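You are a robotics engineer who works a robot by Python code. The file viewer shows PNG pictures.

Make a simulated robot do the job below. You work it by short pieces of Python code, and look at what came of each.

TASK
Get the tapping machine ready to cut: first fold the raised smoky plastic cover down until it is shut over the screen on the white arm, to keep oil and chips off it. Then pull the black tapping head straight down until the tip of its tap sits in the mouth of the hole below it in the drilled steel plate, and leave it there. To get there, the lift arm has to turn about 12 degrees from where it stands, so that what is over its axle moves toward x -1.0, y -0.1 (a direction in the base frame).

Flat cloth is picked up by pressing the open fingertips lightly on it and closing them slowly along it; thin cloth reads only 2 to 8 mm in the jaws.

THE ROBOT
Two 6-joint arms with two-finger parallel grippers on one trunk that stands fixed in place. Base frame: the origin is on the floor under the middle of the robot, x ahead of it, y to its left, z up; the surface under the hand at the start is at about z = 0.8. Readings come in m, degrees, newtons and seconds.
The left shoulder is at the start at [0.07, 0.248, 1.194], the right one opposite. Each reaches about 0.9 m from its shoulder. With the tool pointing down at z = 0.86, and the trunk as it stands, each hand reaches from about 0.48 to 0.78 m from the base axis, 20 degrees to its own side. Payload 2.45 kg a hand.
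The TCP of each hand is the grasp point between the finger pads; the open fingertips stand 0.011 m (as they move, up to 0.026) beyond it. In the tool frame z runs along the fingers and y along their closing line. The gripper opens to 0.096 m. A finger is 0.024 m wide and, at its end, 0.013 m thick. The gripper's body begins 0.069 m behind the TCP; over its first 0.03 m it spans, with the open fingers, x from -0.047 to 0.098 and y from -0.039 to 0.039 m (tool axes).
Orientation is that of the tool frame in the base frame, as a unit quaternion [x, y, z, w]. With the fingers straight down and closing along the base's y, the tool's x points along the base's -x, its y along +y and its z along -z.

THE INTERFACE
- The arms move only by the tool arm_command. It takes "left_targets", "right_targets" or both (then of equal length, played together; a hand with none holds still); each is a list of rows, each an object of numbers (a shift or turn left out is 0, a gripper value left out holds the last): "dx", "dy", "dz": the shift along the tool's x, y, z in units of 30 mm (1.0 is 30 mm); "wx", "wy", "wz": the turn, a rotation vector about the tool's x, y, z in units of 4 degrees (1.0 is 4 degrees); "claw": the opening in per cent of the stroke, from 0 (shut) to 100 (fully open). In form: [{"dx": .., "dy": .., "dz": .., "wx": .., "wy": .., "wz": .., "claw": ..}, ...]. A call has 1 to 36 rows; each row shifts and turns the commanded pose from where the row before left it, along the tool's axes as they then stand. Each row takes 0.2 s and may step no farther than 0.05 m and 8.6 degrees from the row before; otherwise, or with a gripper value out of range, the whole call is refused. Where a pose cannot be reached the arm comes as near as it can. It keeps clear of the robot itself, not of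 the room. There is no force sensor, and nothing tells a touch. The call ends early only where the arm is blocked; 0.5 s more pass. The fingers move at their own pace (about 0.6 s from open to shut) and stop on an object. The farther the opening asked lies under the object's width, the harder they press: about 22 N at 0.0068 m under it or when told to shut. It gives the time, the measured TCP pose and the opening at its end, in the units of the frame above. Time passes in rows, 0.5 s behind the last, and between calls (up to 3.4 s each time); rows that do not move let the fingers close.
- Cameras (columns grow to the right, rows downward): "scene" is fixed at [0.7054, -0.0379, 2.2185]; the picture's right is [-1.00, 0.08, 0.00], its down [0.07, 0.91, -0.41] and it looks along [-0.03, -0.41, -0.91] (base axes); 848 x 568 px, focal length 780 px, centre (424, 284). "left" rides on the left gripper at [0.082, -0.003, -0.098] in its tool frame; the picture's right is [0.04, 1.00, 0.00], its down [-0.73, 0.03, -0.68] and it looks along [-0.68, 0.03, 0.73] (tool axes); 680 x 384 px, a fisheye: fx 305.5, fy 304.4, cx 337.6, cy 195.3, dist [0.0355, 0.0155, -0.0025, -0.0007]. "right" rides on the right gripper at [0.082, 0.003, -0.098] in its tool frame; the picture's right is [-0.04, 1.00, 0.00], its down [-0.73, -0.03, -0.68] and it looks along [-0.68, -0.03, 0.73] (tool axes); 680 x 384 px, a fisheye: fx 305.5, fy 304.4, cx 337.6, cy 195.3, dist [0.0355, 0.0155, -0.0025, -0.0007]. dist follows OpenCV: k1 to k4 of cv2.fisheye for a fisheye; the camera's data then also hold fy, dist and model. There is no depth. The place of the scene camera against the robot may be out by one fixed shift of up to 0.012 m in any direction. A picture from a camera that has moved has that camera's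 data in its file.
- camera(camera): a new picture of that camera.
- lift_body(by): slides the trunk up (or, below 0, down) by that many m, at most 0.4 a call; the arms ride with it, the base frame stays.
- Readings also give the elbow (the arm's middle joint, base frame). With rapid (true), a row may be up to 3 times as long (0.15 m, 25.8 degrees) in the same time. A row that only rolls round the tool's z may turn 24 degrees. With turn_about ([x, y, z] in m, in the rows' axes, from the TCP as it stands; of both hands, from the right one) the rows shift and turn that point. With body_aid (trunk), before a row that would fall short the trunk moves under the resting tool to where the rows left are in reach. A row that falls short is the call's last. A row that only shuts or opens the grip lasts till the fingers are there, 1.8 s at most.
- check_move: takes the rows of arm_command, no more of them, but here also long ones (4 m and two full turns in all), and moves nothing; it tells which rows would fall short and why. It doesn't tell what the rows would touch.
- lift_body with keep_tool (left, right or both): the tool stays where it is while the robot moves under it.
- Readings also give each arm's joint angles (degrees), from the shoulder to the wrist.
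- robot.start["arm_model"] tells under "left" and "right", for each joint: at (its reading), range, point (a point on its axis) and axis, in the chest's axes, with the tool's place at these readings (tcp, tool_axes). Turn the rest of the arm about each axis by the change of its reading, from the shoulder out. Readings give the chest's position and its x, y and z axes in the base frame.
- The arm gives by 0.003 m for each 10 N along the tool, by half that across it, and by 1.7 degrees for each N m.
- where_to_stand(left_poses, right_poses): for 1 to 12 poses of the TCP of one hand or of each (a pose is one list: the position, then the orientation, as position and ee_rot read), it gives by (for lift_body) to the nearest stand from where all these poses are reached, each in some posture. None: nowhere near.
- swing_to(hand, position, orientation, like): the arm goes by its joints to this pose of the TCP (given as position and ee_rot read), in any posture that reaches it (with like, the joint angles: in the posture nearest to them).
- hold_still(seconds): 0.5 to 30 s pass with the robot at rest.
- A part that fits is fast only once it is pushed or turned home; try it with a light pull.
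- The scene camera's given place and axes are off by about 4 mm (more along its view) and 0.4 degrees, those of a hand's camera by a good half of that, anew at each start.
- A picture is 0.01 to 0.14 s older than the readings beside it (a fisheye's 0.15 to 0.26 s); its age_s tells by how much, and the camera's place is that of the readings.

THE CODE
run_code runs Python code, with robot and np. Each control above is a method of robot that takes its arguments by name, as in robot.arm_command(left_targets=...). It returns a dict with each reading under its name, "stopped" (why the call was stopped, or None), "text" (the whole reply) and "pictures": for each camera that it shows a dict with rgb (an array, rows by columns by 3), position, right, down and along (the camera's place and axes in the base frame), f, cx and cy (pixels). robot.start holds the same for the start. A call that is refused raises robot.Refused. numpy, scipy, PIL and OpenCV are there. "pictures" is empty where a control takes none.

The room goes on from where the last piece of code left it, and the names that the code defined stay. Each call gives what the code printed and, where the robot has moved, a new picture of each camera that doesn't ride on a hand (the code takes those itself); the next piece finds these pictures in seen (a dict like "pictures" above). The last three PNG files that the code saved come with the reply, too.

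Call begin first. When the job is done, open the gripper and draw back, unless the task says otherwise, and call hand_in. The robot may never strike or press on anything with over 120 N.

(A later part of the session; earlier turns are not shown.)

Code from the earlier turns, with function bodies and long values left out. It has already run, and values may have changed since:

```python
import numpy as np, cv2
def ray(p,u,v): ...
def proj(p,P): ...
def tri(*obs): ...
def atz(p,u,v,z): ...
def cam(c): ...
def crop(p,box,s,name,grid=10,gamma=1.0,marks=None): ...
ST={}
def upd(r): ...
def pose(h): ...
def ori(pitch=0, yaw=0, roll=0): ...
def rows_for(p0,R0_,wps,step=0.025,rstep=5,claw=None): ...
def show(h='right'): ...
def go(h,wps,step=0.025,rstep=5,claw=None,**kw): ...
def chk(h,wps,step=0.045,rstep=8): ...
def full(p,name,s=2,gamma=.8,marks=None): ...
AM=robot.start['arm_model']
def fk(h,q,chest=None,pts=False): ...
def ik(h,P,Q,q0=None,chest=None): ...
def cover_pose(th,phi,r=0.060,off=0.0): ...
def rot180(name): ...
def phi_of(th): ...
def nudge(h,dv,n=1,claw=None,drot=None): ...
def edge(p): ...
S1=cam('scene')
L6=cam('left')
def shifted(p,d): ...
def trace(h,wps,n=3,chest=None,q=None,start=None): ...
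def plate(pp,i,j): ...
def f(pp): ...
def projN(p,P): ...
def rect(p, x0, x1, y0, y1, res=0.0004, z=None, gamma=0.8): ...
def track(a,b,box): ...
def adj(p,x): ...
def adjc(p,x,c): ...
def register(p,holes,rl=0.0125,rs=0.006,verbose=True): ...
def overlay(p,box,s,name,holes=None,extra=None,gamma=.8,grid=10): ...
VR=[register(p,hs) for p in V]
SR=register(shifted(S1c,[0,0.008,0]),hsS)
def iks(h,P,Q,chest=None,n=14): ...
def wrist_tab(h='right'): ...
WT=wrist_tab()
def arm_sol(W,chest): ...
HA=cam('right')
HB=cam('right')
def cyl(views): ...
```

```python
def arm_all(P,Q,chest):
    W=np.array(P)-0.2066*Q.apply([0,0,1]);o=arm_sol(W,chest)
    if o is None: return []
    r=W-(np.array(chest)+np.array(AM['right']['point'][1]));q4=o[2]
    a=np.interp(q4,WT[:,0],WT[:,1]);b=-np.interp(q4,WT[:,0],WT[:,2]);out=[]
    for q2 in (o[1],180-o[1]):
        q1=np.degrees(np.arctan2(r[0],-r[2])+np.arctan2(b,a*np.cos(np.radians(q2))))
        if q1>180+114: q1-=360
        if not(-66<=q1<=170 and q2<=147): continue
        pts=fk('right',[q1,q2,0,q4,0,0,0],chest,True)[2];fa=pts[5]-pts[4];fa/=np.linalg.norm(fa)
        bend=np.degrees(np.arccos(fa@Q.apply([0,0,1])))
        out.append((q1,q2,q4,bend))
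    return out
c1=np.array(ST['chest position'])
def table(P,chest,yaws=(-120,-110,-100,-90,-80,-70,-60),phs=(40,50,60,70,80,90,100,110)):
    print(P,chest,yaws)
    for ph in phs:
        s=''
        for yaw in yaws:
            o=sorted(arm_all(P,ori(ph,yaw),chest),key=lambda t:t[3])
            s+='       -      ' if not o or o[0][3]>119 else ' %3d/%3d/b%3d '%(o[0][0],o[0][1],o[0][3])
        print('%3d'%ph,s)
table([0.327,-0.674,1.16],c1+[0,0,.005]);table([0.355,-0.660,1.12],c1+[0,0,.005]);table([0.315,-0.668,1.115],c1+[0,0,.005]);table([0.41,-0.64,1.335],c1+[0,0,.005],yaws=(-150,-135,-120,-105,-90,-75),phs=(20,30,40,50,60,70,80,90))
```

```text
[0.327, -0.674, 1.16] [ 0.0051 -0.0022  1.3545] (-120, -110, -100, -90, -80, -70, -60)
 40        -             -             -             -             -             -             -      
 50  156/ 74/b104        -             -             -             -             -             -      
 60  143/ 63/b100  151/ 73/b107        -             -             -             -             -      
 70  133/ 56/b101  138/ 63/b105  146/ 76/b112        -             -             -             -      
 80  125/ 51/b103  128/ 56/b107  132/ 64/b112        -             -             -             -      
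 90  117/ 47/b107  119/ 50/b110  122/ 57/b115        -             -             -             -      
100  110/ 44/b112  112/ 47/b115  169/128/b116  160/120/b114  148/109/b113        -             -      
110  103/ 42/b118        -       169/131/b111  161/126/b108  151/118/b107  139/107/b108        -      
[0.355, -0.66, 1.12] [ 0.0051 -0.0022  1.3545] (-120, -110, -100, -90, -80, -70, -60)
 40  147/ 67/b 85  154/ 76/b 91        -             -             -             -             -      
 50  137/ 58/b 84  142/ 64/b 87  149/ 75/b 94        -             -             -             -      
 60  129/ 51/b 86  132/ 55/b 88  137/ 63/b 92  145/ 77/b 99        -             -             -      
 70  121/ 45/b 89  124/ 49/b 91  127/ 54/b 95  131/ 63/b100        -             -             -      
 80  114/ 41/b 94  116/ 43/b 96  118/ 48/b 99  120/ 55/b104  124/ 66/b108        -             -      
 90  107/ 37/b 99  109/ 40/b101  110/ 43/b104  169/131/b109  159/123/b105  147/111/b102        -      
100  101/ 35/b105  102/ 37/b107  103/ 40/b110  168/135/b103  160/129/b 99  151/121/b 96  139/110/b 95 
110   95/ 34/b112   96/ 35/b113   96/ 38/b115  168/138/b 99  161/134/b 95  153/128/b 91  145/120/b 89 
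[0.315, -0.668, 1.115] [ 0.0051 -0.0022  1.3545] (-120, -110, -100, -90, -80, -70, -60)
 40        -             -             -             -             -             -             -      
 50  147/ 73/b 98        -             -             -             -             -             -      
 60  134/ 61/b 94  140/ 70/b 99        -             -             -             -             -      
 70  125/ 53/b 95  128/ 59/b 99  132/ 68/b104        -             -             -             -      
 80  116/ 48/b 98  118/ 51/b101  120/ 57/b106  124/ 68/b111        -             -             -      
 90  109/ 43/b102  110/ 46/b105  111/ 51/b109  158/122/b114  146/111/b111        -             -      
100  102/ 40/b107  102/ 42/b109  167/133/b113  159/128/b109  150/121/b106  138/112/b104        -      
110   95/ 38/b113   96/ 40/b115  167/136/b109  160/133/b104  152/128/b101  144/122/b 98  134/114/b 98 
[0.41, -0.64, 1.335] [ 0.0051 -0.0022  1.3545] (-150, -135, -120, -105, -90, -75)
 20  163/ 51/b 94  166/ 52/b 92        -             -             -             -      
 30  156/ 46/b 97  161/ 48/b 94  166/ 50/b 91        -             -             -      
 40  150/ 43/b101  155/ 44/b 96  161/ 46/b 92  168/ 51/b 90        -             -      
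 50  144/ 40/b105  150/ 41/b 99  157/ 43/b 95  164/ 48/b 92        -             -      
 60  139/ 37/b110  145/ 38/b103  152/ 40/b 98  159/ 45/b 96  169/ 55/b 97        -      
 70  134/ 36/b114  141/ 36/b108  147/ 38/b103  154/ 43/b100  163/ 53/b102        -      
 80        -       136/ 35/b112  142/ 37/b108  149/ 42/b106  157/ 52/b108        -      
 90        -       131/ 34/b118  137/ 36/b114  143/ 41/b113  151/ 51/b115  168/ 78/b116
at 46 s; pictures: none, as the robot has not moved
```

```python
for yaw,ph in [(-90,84),(-86,84),(-86,88),(-83,84)]:
    Q=ori(ph,yaw,-90);z=Q.apply([0,0,1]);G=np.array([0.356,-0.655,1.121]);s=''
    for P in (G-0.07*z,G,G+[-.015,.009,-.04],G+[-.015,.009,-.075],G+[-.015,.009,-.07]-.06*z):
        q,e=ik('right',P,Q,[125,55,0,120,-140,-100,80]);s+=' %s %.3f'%(np.delete(q,2).round(0),e)
    print(yaw,ph,Q.apply([1,0,0]).round(2),s)
Q=ori(85,-87,-90);z=Q.apply([0,0,1])
wp=[([0.38,-0.52,1.11],ori(55,-92,-45)),([0.37,-0.55,1.11],ori(70,-92,-90)),(G-0.07*z,Q),(G,Q),(G+[-.015,.009,-.07],Q)]
trace('right',wp,n=2);chk('right',wp)
```

```text
-90 84 [-1. -0. -0.]  [ 115.   37.  126. -122. -105.   95.] 0.000 [ 119.   53.  119. -138. -107.   80.] 0.000 [ 109.   48.  118. -134. -104.   90.] 0.000 [ 102.   42.  113. -131.  -99.   96.] 0.000 [ 101.   32.  119. -120.  -99.  104.] 0.000
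-86 84 [-1.   -0.07 -0.  ]  [ 115.   40.  129. -128. -108.   95.] 0.000 [ 120.   56.  121. -145. -109.   78.] 0.000 [ 109.   50.  120. -140. -106.   89.] 0.000 [ 102.   44.  115. -136. -102.   95.] 0.000 [ 101.   34.  122. -125. -102.  105.] 0.000
-86 88 [-1.   -0.07 -0.  ]  [ 111.   37.  127. -126. -110.   98.] 0.000 [ 116.   53.  120. -143. -111.   82.] 0.000 [ 106.   47.  118. -138. -108.   92.] 0.000 [  98.   42.  113. -134. -104.   98.] 0.000 [  97.   31.  119. -122. -104.  107.] 0.000
-83 84 [-0.99 -0.12 -0.  ]  [ 115.   42.  131. -133. -111.   94.] 0.000 [ 120.   59.  123. -151. -110.   75.] 0.000 [ 110.   52.  121. -145. -108.   88.] 0.000 [ 101.   46.  116. -141. -103.   95.] 0.000 [ 100.   35.  124. -129. -105.  105.] 0.000
[ 0.376 -0.51   1.12 ] [ 133.2   33.     0.   133.1 -112.1  -72.2  151.5] 0.0 el [ 0.32 -0.46  1.54] wr [ 0.38 -0.35  1.25] cam [ 0.34 -0.39  1.12]
[ 0.38 -0.52  1.11] [ 128.3   30.2    0.   129.8 -110.9  -74.   133.2] 0.0 el [ 0.34 -0.44  1.53] wr [ 0.39 -0.35  1.23] cam [ 0.33 -0.4   1.12]
[ 0.375 -0.535  1.11 ] [ 123.9   29.2    0.   127.9 -110.6  -80.1  113.1] 0.0 el [ 0.36 -0.43  1.51] wr [ 0.39 -0.35  1.21] cam [ 0.31 -0.43  1.13]
[ 0.37 -0.55  1.11] [ 119.5   30.     0.   127.3 -114.1  -87.7   94.3] 0.0 el [ 0.37 -0.44  1.48] wr [ 0.38 -0.36  1.18] cam [ 0.29 -0.46  1.14]
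[ 0.361 -0.568  1.119] [ 116.8   33.7    0.   127.8 -119.6  -97.6   95.8] 0.0 el [ 0.36 -0.46  1.46] wr [ 0.36 -0.37  1.16] cam [ 0.28 -0.47  1.14]
[ 0.352 -0.585  1.127] [ 113.9   38.2    0.   127.7 -125.7 -107.7   95.9] 0.0 el [ 0.35 -0.48  1.44] wr [ 0.34 -0.38  1.15] cam [ 0.27 -0.49  1.14]
[ 0.354 -0.62   1.124] [ 116.    46.8    0.   124.3 -134.4 -109.3   87.8] 0.0 el [ 0.32 -0.52  1.43] wr [ 0.34 -0.41  1.14] cam [ 0.27 -0.53  1.13]
[ 0.356 -0.655  1.121] [ 118.4   54.6    0.   120.4 -142.7 -109.1   79.5] 0.0 el [ 0.28 -0.56  1.42] wr [ 0.35 -0.45  1.14] cam [ 0.27 -0.56  1.13]
[ 0.348 -0.651  1.086] [ 109.8   49.2    0.   117.8 -138.7 -105.8   88.2] 0.0 el [ 0.31 -0.53  1.4 ] wr [ 0.34 -0.45  1.1 ] cam [ 0.26 -0.56  1.09]
[ 0.341 -0.646  1.051] [ 101.8   44.     0.   114.6 -134.9 -102.3   95.4] 0.0 el [ 0.34 -0.51  1.37] wr [ 0.33 -0.44  1.07] cam [ 0.25 -0.55  1.06]
18 every row is in reach
at 46 s; pictures: scene
```

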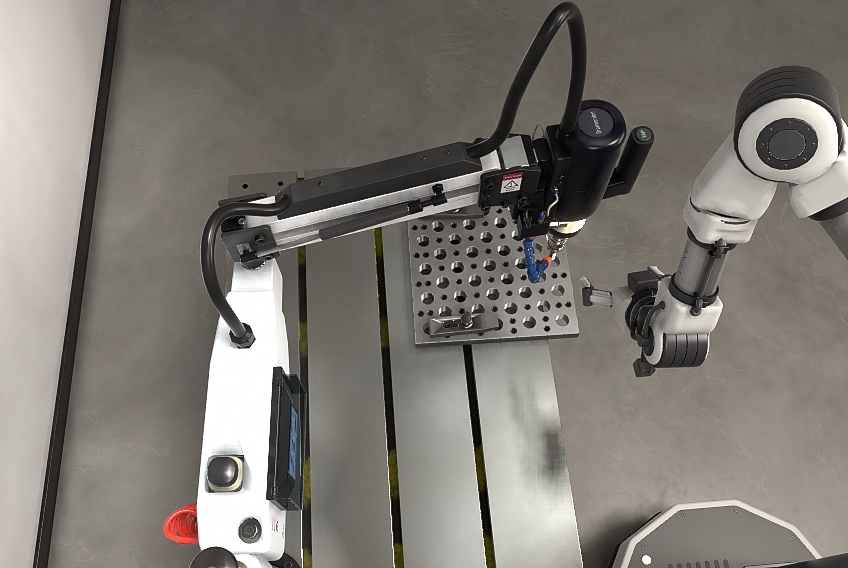

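```python
QG=ori(87,-85,-90);zg=QG.apply([0,0,1]);G=np.array([0.356,-0.655,1.121])
wp=[([0.38,-0.52,1.11],ori(55,-92,-45)),([0.37,-0.55,1.11],ori(70,-92,-90)),(G-0.07*zg,QG)]
chk('right',wp+[(G,QG),(G+[-.015,.009,-.07],QG)])
go('right',wp,claw=68)
robot.hold_still(seconds=.5);HC=cam('right');full(HC,'a.png',gamma=.6)
crop(cam('scene'),(540,80,760,380),4,'b.png',gamma=.6,grid=20)
```

```text
19 every row is in reach
right [ 0.3468 -0.5872  1.1232] z [ 0.085 -0.995 -0.055] x [-0.996 -0.085 -0.002] open 0.0649 q [112.0, 39.6, 0.0, 129.0, -128.4, -111.5, 98.0] elbow [0.3512, -0.4932, 1.4283] chest [0.0055, -0.0023, 1.3495] stopped None
 err [-0.0031 -0.0018 -0.0015] [ 0.17 -0.12 -0.14]
at 52 s; pictures: scene, a.png, b.png
```

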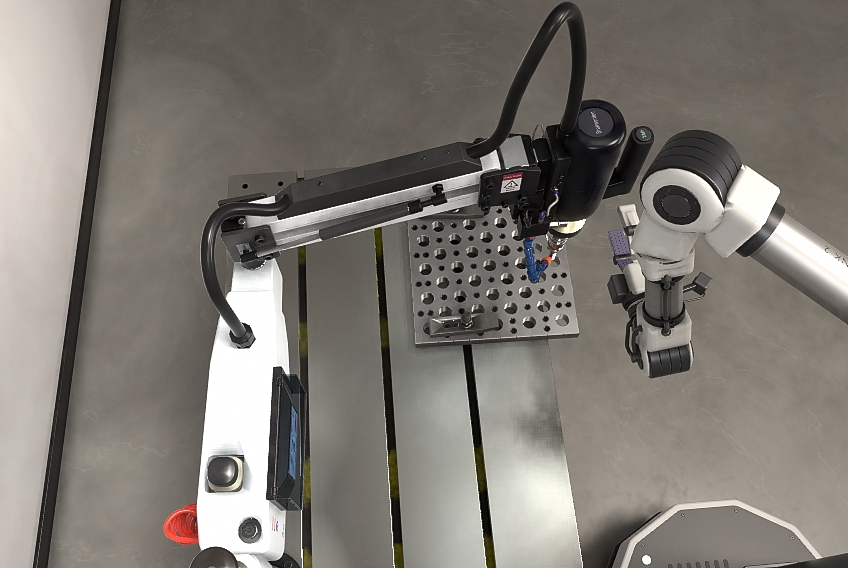

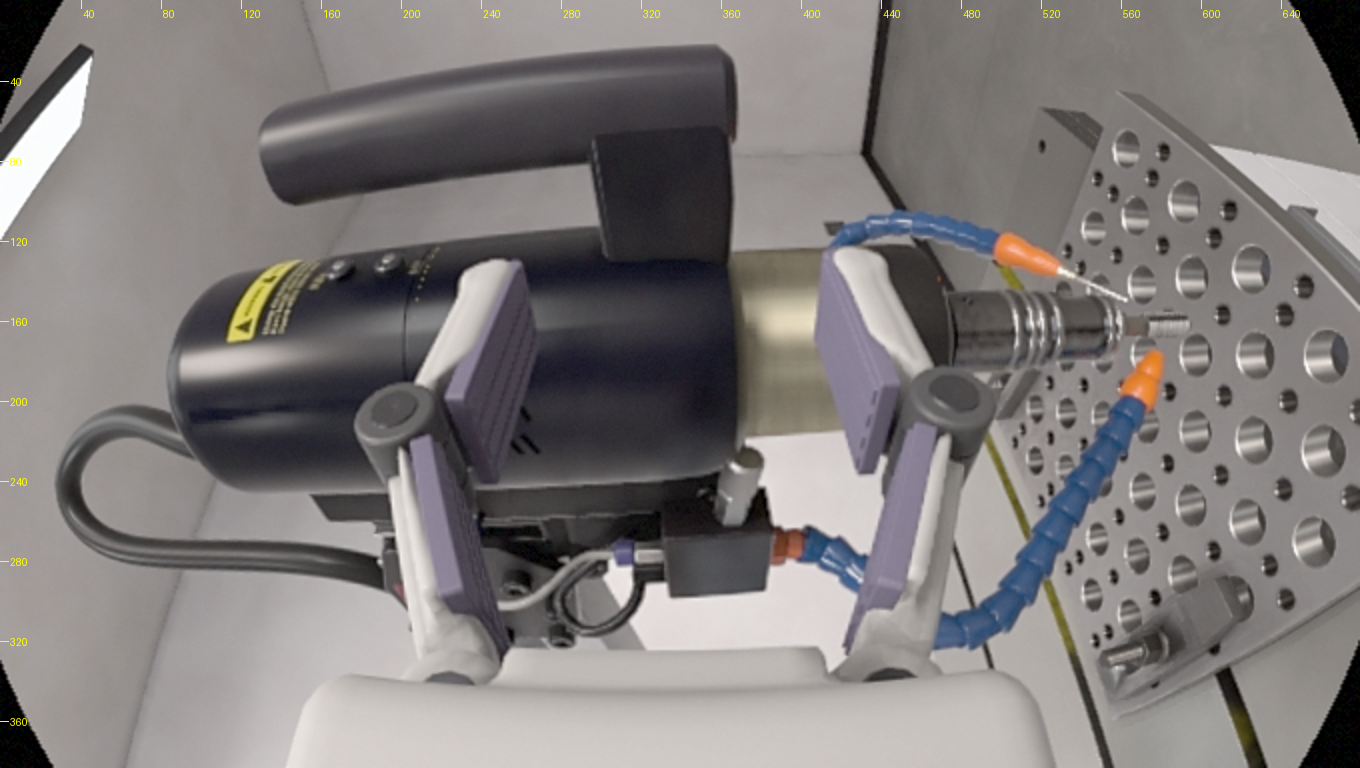

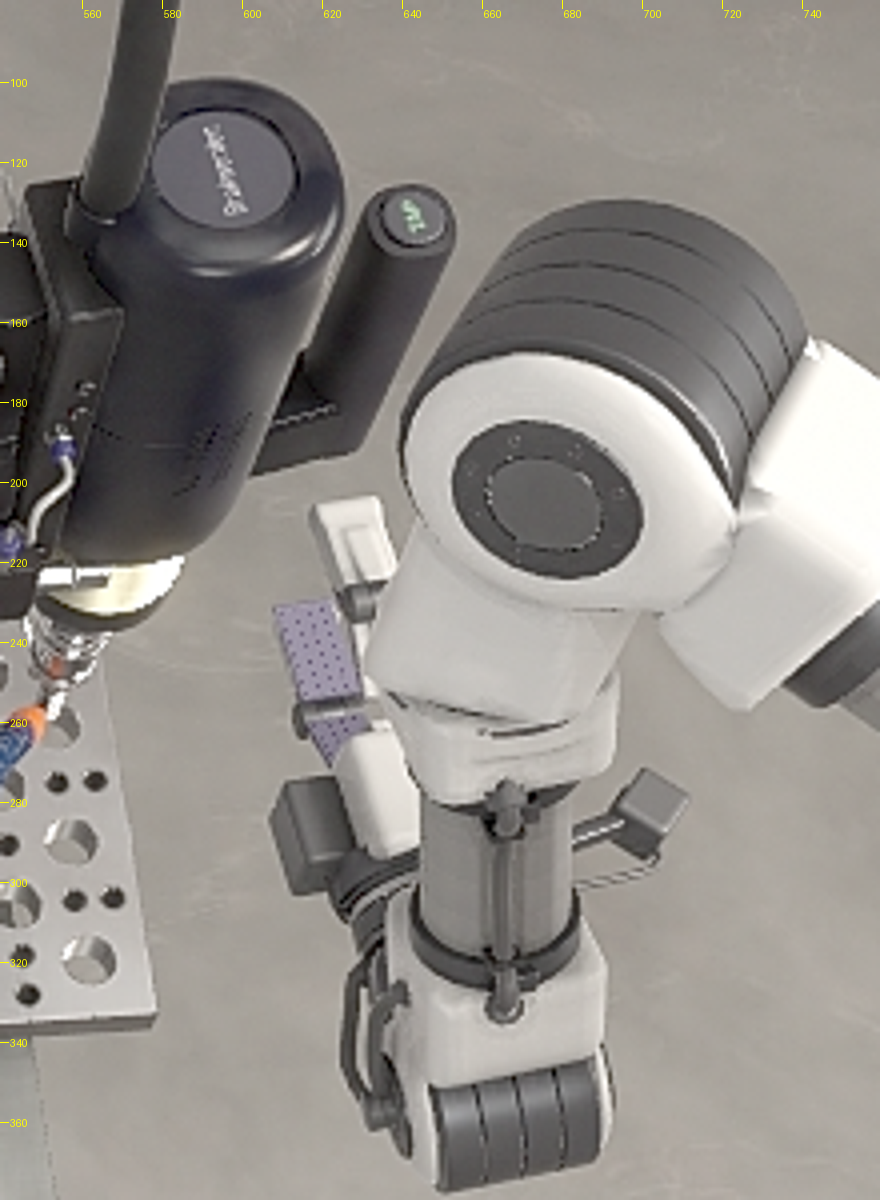

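```python
def cyl2(sil,c):
    A=[];b=[]
    for p,uv in sil:
        o,d=ray(p,*uv);n=np.array([-d[1],d[0]]);n/=np.linalg.norm(n)
        if n@(np.array(c)-o[:2])<0:n=-n
        A.append([n[0],n[1],-1]);b.append(n@o[:2])
    x=np.linalg.lstsq(np.array(A),np.array(b),rcond=None)[0];return x.round(4),(np.array(A)@x-b).round(4)
print('handle',cyl2([(HA,(234,240)),(HA,(266,240)),(HB,(268,240)),(HB,(302.3,240)),(HC,(260,29.5)),(HC,(260,85))],(0.327,-0.68)))
print('brass',cyl2([(HA,(288.3,130)),(HA,(358.3,130)),(HB,(336,130)),(HB,(408.3,130)),(HC,(390,124.5)),(HC,(390,217))],(0.415,-0.66)))
print('br top',tri((HA,246.5,205),(HB,285,206.5),(HC,298,69.5)),'bot',tri((HA,246,166.5),(HB,284.5,166.5),(HC,362,63.5)))
hs2=[(i,j) for i in range(4) for j in range(1,9) if not(i==0 and j%2==1) and not(j==8 and i%2==1) and (i,j) not in[(1,5),(2,5),(1,6),(2,6),(1,7),(2,7),(2,4),(3,4),(3,5),(3,7),(3,8),(2,8),(3,6)]]
HCr=register(HC,hs2)
overlay(HCr,(520,50,680,290),5,'a.png');crop(HC,(280,10,390,150),7,'b.png',gamma=.45)
print('tip',tri((VR[0],258.7,190.3),(VR[1],281,230.5),(VR[2],302.8,264.5),(HCr,594.5,162)))
```

```text
handle (array([ 0.3275, -0.6796,  0.0176]), array([ 0.0001,  0.0003, -0.    , -0.0004, -0.0001,  0.    ]))
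brass (array([ 0.4161, -0.661 ,  0.0351]), array([-0.0001, -0.0001,  0.0001,  0.0001, -0.0001, -0.0001]))
br top (array([ 0.3312, -0.6632,  1.141 ]), [0.0021, 0.0013, 0.0011]) bot (array([ 0.3309, -0.6652,  1.1019]), [0.0038, 0.0014, 0.0026])
reg [ 0.59 -1.02  5.81 -0.63  0.26 -0.06] -0.525
tip (array([ 0.4136, -0.6575,  0.8859]), [0.0012, 0.0005, 0.0009, 0.0004])
at 52 s; pictures: a.png, b.png
```

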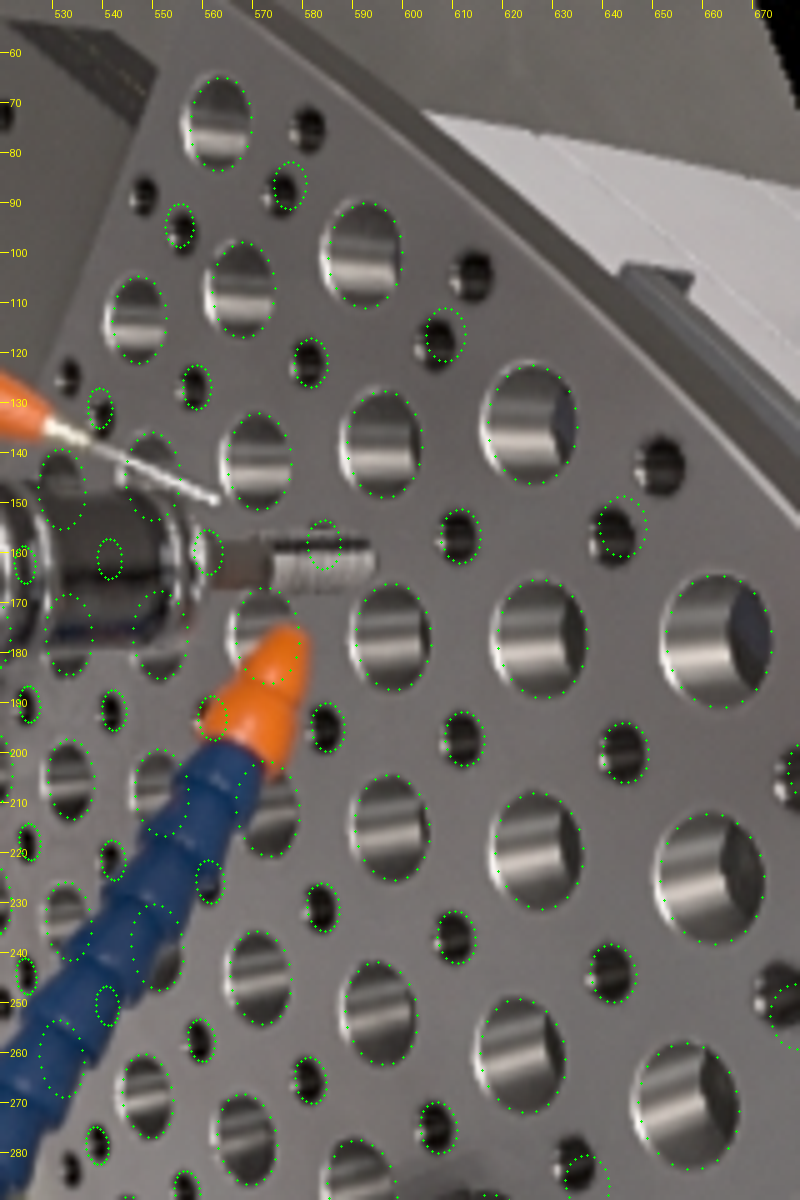

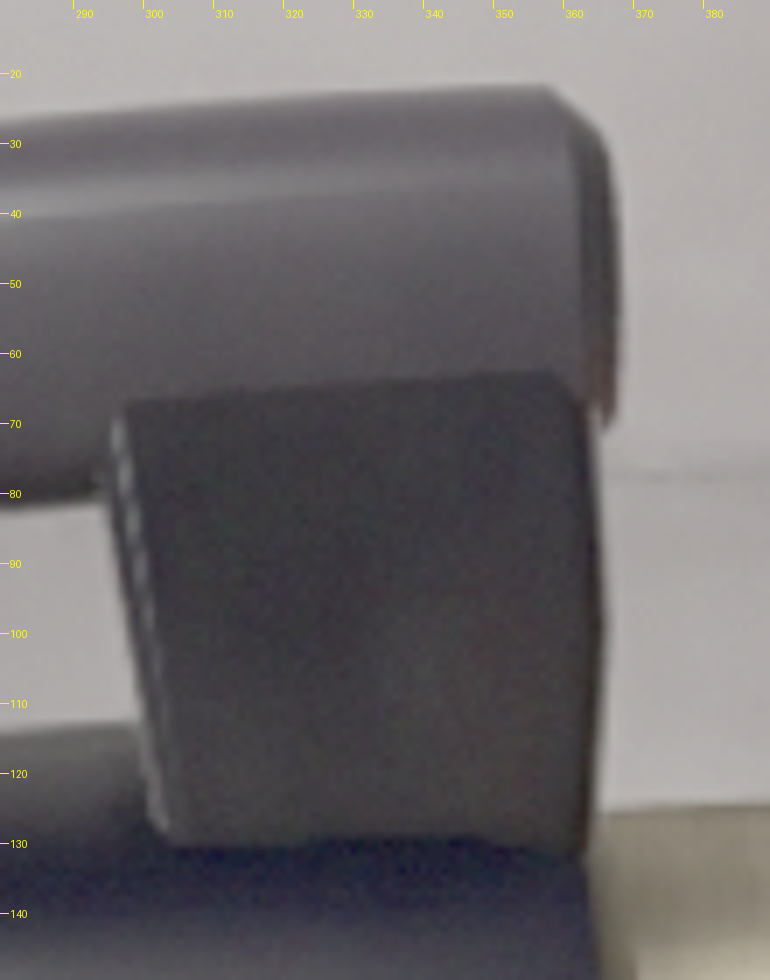

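```python
print('motor R',[round(float(abs(np.cross(ray(p,*uv)[1][:2]/np.linalg.norm(ray(p,*uv)[1][:2]),np.array([0.4161,-0.661])-ray(p,*uv)[0][:2]))),4) for p,uv in [(HA,(277.7,240)),(HB,(328,240)),(HC,(280,114.5)),(HC,(280,240))]])
G=np.array([0.356,-0.653,1.121])
p,_=pose('right');nudge('right',G-0.025*zg-p,6)
S2=cam('scene');HD=cam('right');full(HD,'a.png',gamma=.6);crop(S2,(570,110,690,260),7,'b.png',gamma=.5)
print(track(S1,S2,(580,108,612,136)));show()
```

```text
motor R [0.0474, 0.0456, 0.0475, 0.0467]
moved [ 0.0075 -0.0376 -0.0007] of [ 0.007  -0.0409 -0.0009] rot [-0.08 -0.    0.  ] at [ 0.3543 -0.6248  1.1225] open 0.0649 None
(array([0., 0.]), 0.996)
right [ 0.3543 -0.6248  1.1225] z [ 0.085 -0.995 -0.054] x [-0.996 -0.085 -0.002] open 0.0649 q [115.0, 48.6, 0.0, 124.6, -138.2, -112.2, 87.7] elbow [0.3106, -0.5302, 1.4262] chest [0.0049, -0.0034, 1.3485] stopped None
at 54 s; pictures: scene, a.png, b.png
```

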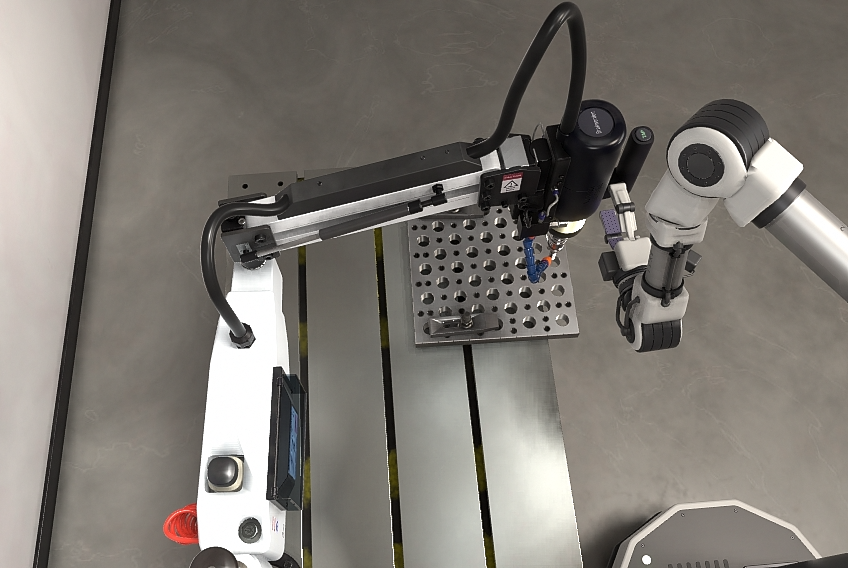

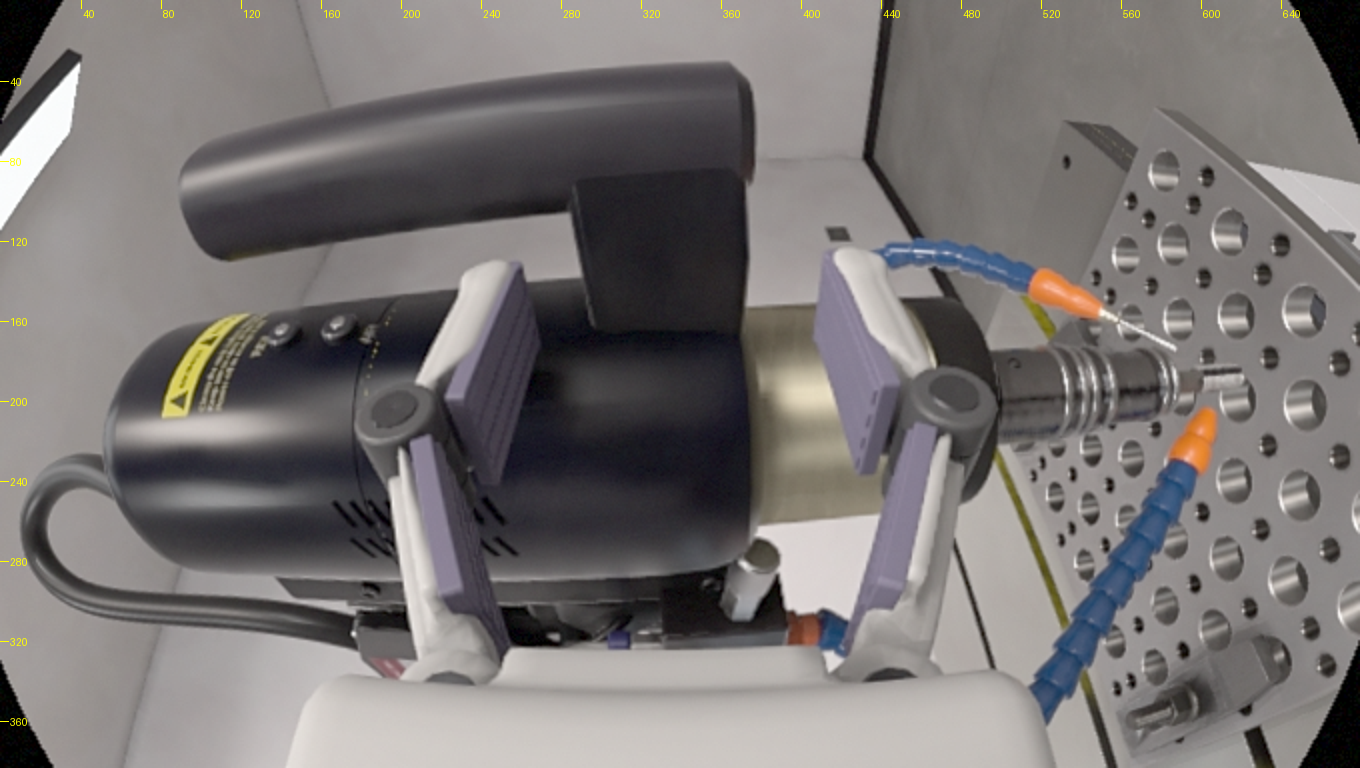

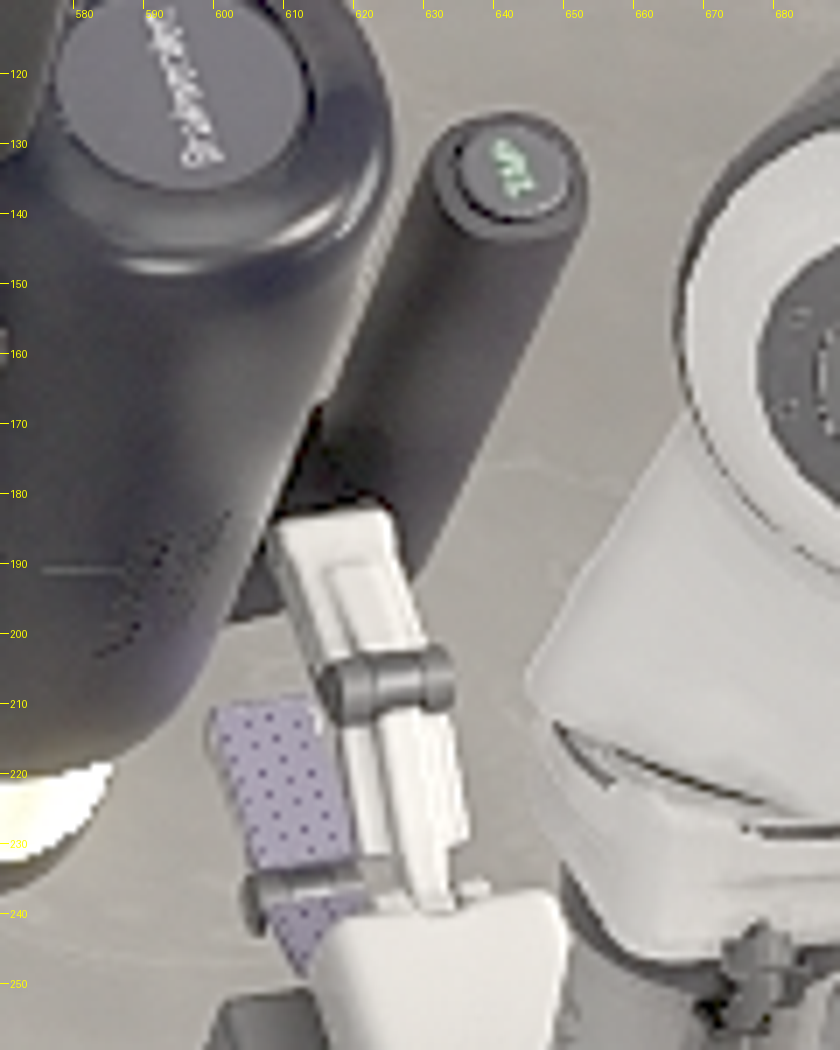

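```python
p,R=pose('right')
for uv,y in [((261.5,132),-.0325),((270,172),-.0325),((411,126),.0325),((407.5,168),.0325)]:
    o,d=ray(HD,*uv);o=R.inv().apply(o-p);d=R.inv().apply(d);print((o+d*(y-o[1])/d[1]).round(4))
print('handle',cyl2([(HC,(260,29.5)),(HC,(260,85)),(HD,(260,41)),(HD,(260,109))],(0.327,-0.68)))
print('motor',cyl2([(HC,(280,114.5)),(HC,(280,240)),(HD,(280,140)),(HD,(280,288))],(0.415,-0.66)))
G=np.array([0.3555,-0.652,1.121])
nudge('right',G-p,7)
S3=cam('scene');HE=cam('right');full(HE,'a.png',gamma=.6);crop(S3,(570,110,690,260),7,'b.png',gamma=.5)
print(track(S1,S3,(580,108,612,136)));show()
```

```text
[ 0.018  -0.0325  0.0128]
[-0.0035 -0.0325  0.0123]
[0.0144 0.0325 0.0198]
[-0.0072  0.0325  0.0168]
handle (array([ 0.3233, -0.668 ,  0.0163]), array([ 0.0003,  0.0001, -0.0003, -0.0001]))
motor (array([ 0.4087, -0.6539,  0.0452]), array([-0.0003, -0.0001,  0.0003,  0.0001]))
moved [ 0.003  -0.0273 -0.0003] of [ 0.0012 -0.0272 -0.0015] rot [-0.17  0.23  0.09] at [ 0.3573 -0.6521  1.1222] open 0.0652 None
(array([-1.   , -2.125]), 0.823)
right [ 0.3573 -0.6521  1.1222] z [ 0.086 -0.995 -0.051] x [-0.996 -0.086  0.002] open 0.0652 q [117.4, 55.5, 0.0, 121.7, -146.0, -112.1, 79.9] elbow [0.2742, -0.562, 1.4199] chest [0.0055, -0.0033, 1.3485] stopped None
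at 56 s; pictures: scene, a.png, b.png
```

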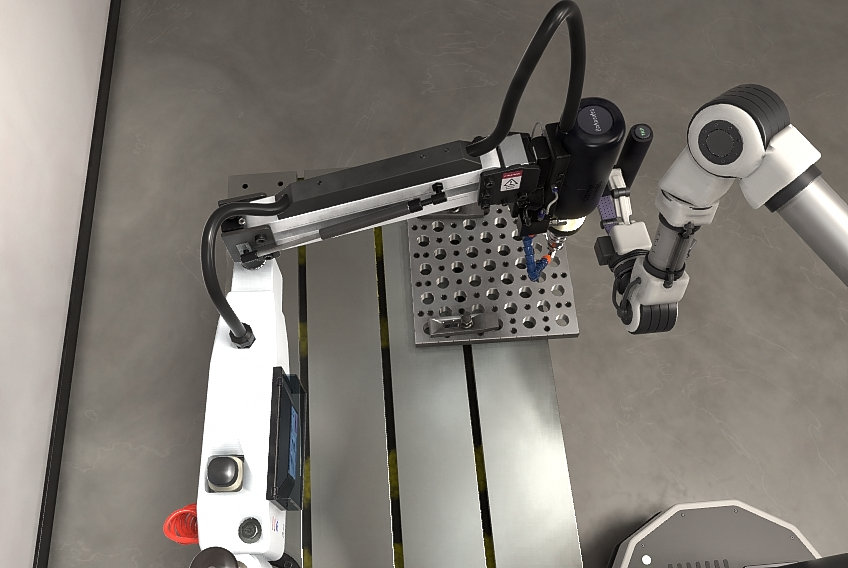

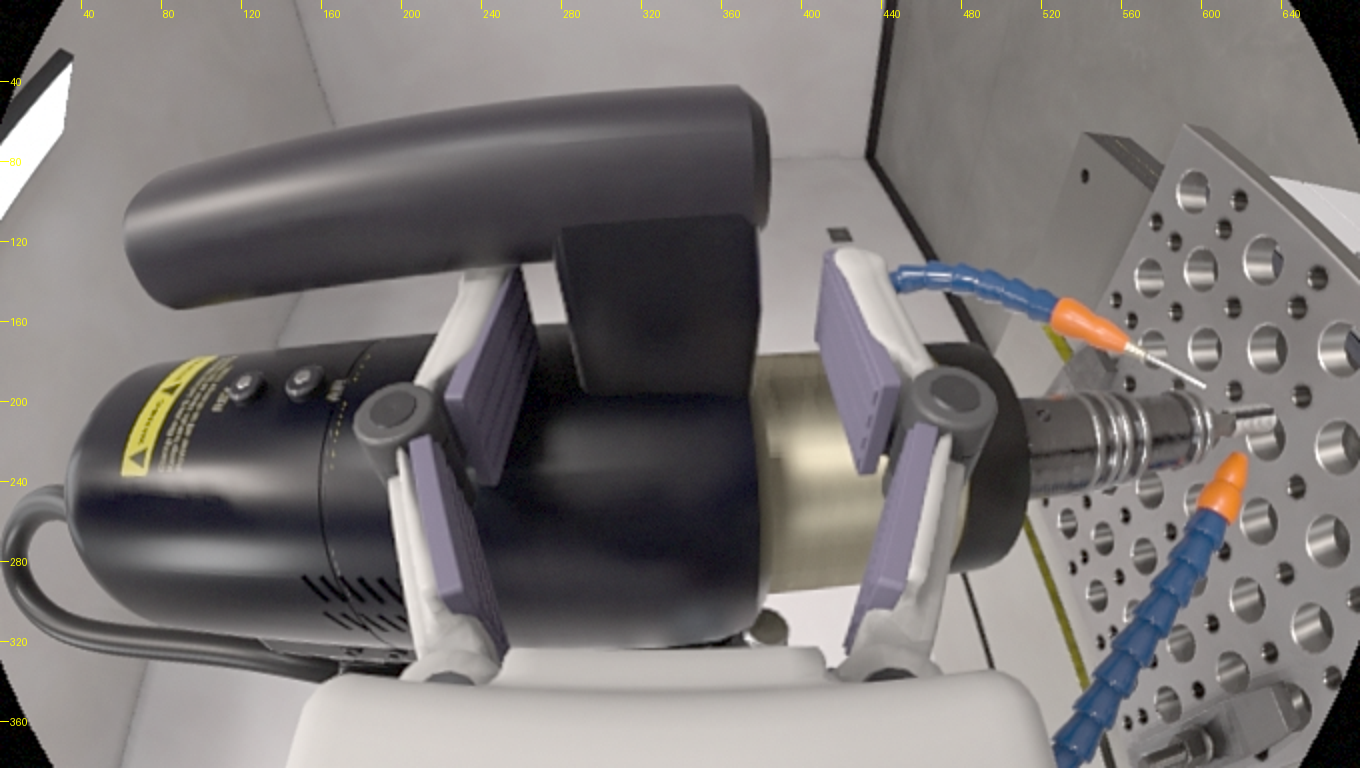

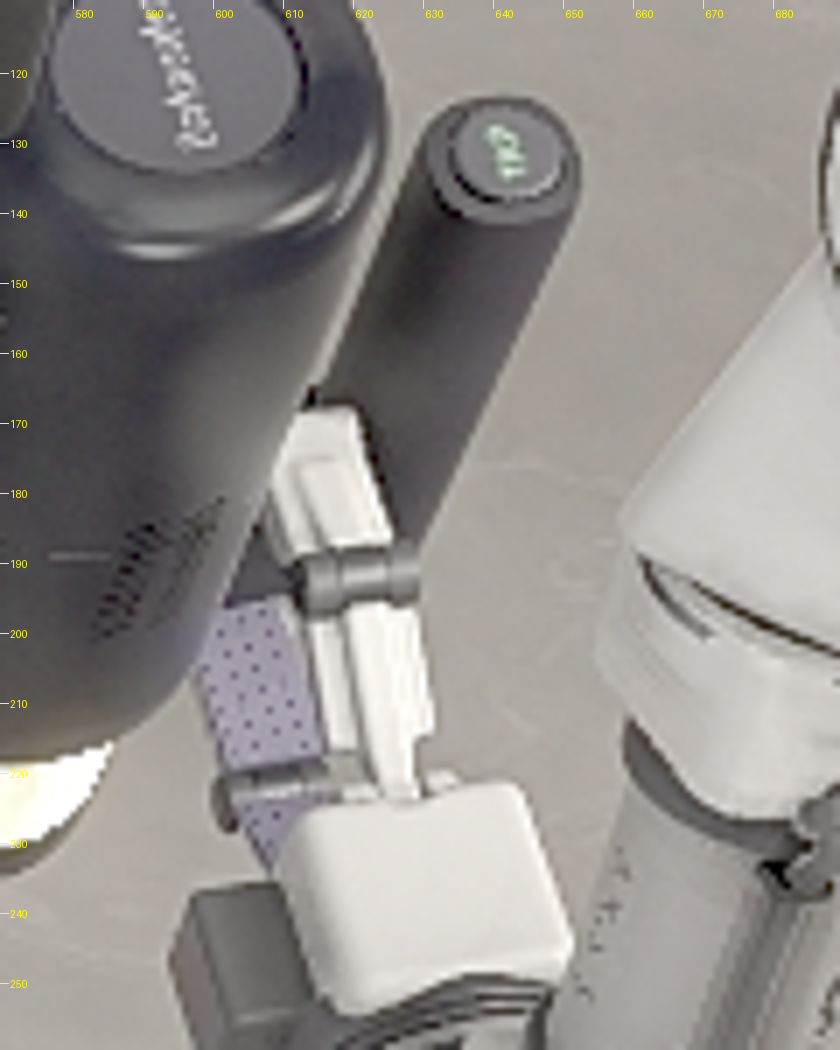

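```python
r=upd(robot.arm_command(right_targets=[dict(claw=56),dict(claw=48),dict(claw=42),dict(claw=30),dict(claw=0),dict(claw=0)]));show()
S4=cam('scene');HF=cam('right');full(HF,'a.png',gamma=.6);crop(S4,(570,110,690,260),7,'b.png',gamma=.5)
print(track(S1,S4,(580,108,612,136)))
```

```text
right [ 0.3564 -0.6526  1.1207] z [ 0.085 -0.995 -0.048] x [-0.996 -0.085  0.004] open 0.0428 q [117.3, 55.5, 0.0, 121.6, -146.0, -112.3, 79.9] elbow [0.2741, -0.5596, 1.4189] chest [0.0047, -0.0029, 1.3485] stopped None
(array([ 0. , -2.5]), 0.726)
at 58 s; pictures: scene, a.png, b.png
```

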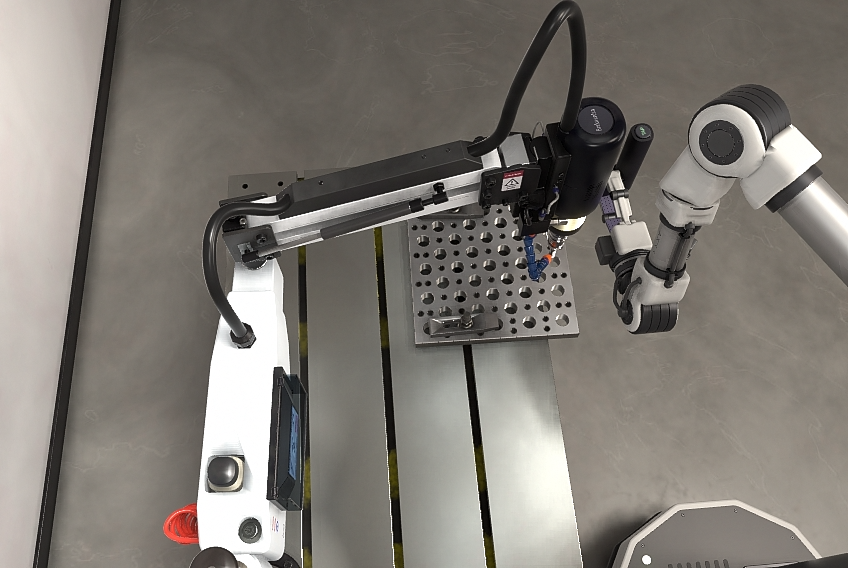

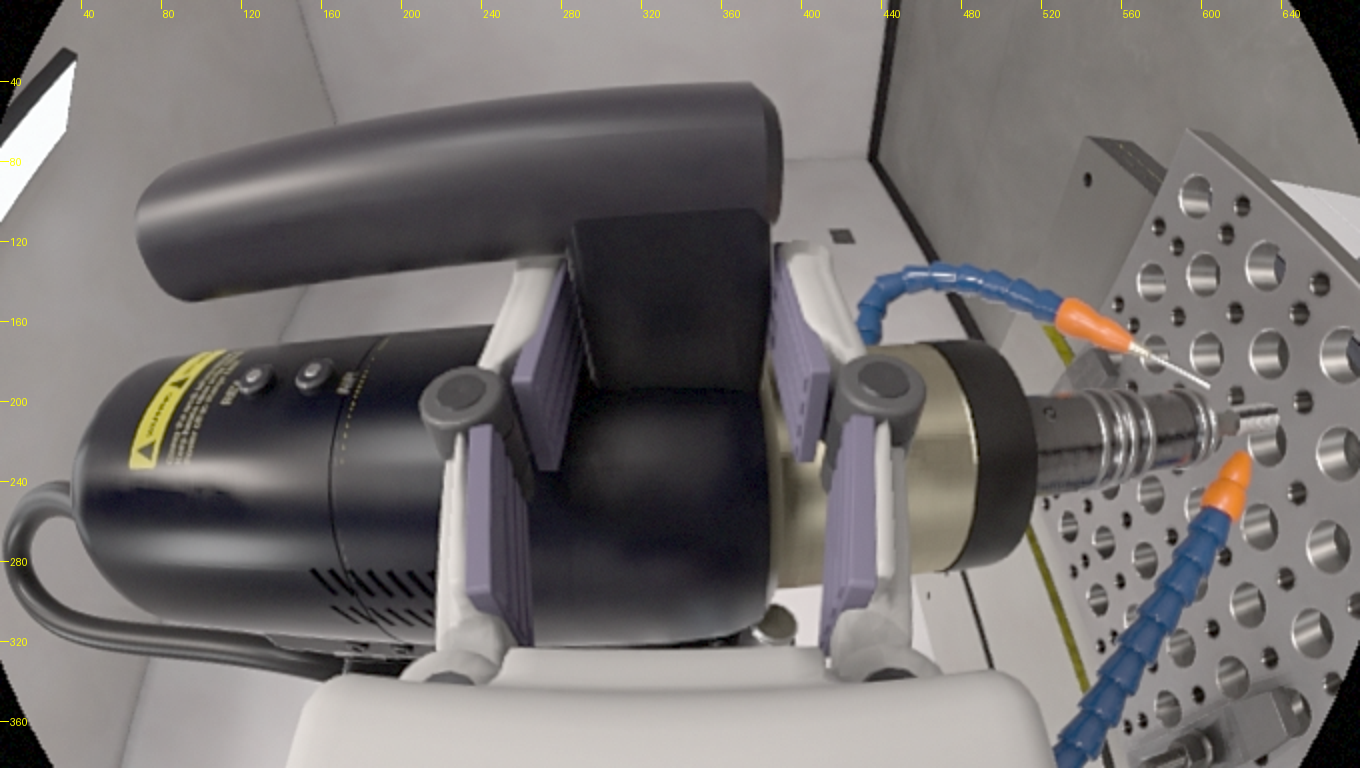

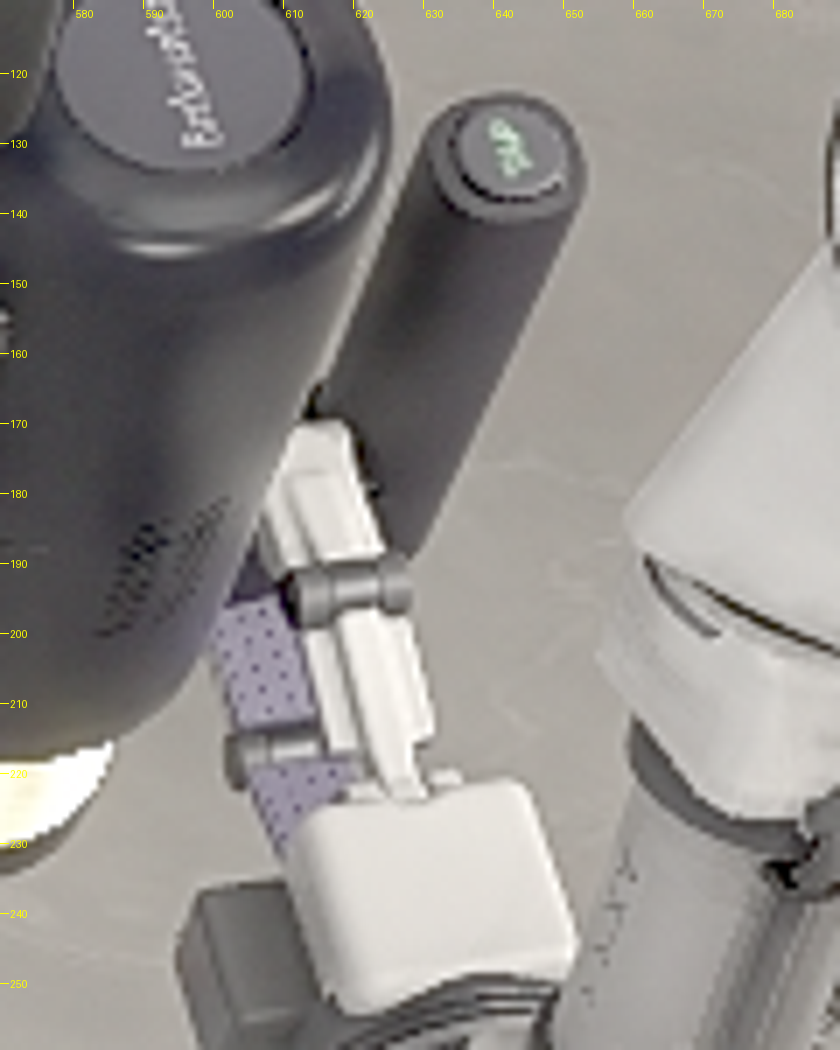

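```python
PG,RG=pose('right')
nudge('right',[-0.009,0.010,0],6)
nudge('right',[-0.002,0.0,-0.015],6);show()
S5=cam('scene');HG=cam('right');full(HG,'a.png',gamma=.6)
```

```text
moved [-0.0096  0.0103  0.0015] of [-0.009  0.01   0.   ] rot [-0.16 -0.01  0.  ] at [ 0.3468 -0.6423  1.1222] open 0.0428 None
moved [-0.0034  0.0004 -0.0136] of [-0.002  0.    -0.015] rot [-0.01  0.16  0.  ] at [ 0.3434 -0.6419  1.1086] open 0.0428 None
right [ 0.3434 -0.6419  1.1086] z [ 0.085 -0.995 -0.046] x [-0.996 -0.085  0.007] open 0.0428 q [113.4, 53.3, 0.0, 122.6, -143.7, -112.7, 85.2] elbow [0.2895, -0.547, 1.4091] chest [0.0044, -0.0015, 1.3493] stopped None
at 61 s; pictures: scene, a.png
```

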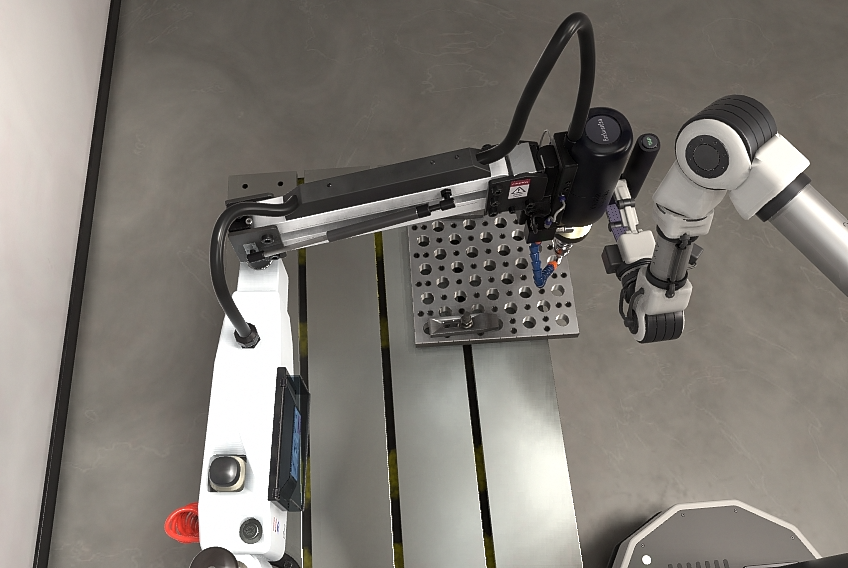

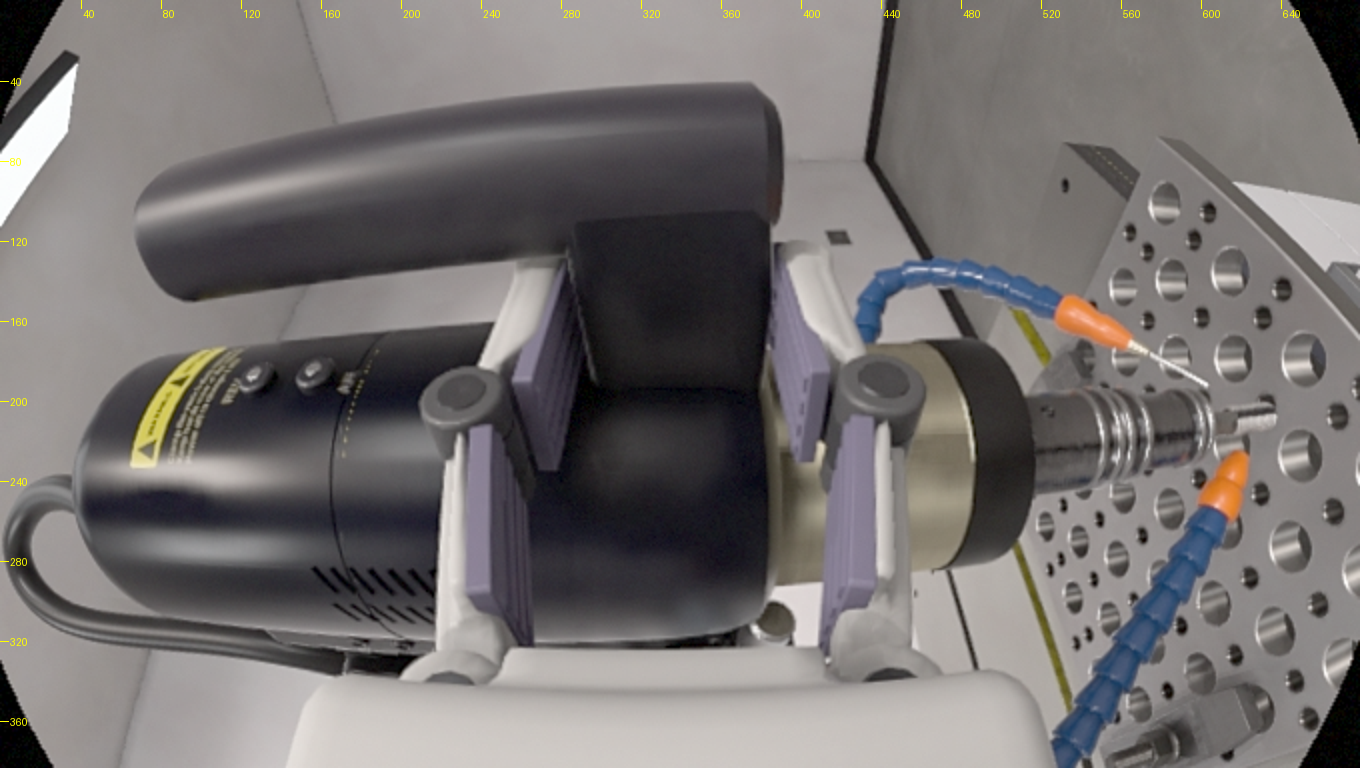

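```python
nudge('right',[0,0.0,-0.037],12);show()
robot.hold_still(seconds=.6)
S6=cam('scene');HH=cam('right');full(HH,'a.png',gamma=.6);crop(HH,(580,140,680,270),8,'b.png');crop(S6,(520,240,590,310),12,'c.png')
```

```text
moved [ 0.0007  0.0003 -0.0391] of [ 0.     0.    -0.037] rot [-0.    0.   -0.16] at [ 0.3441 -0.6416  1.0695] open 0.0428 None
right [ 0.3441 -0.6416  1.0695] z [ 0.082 -0.996 -0.046] x [-0.997 -0.082  0.007] open 0.0428 q [104.0, 45.9, 0.0, 117.5, -137.6, -107.3, 94.2] elbow [0.3311, -0.5178, 1.3838] chest [0.0043, -0.0019, 1.3493] stopped None
at 64 s; pictures: scene, a.png, b.png, c.png
```

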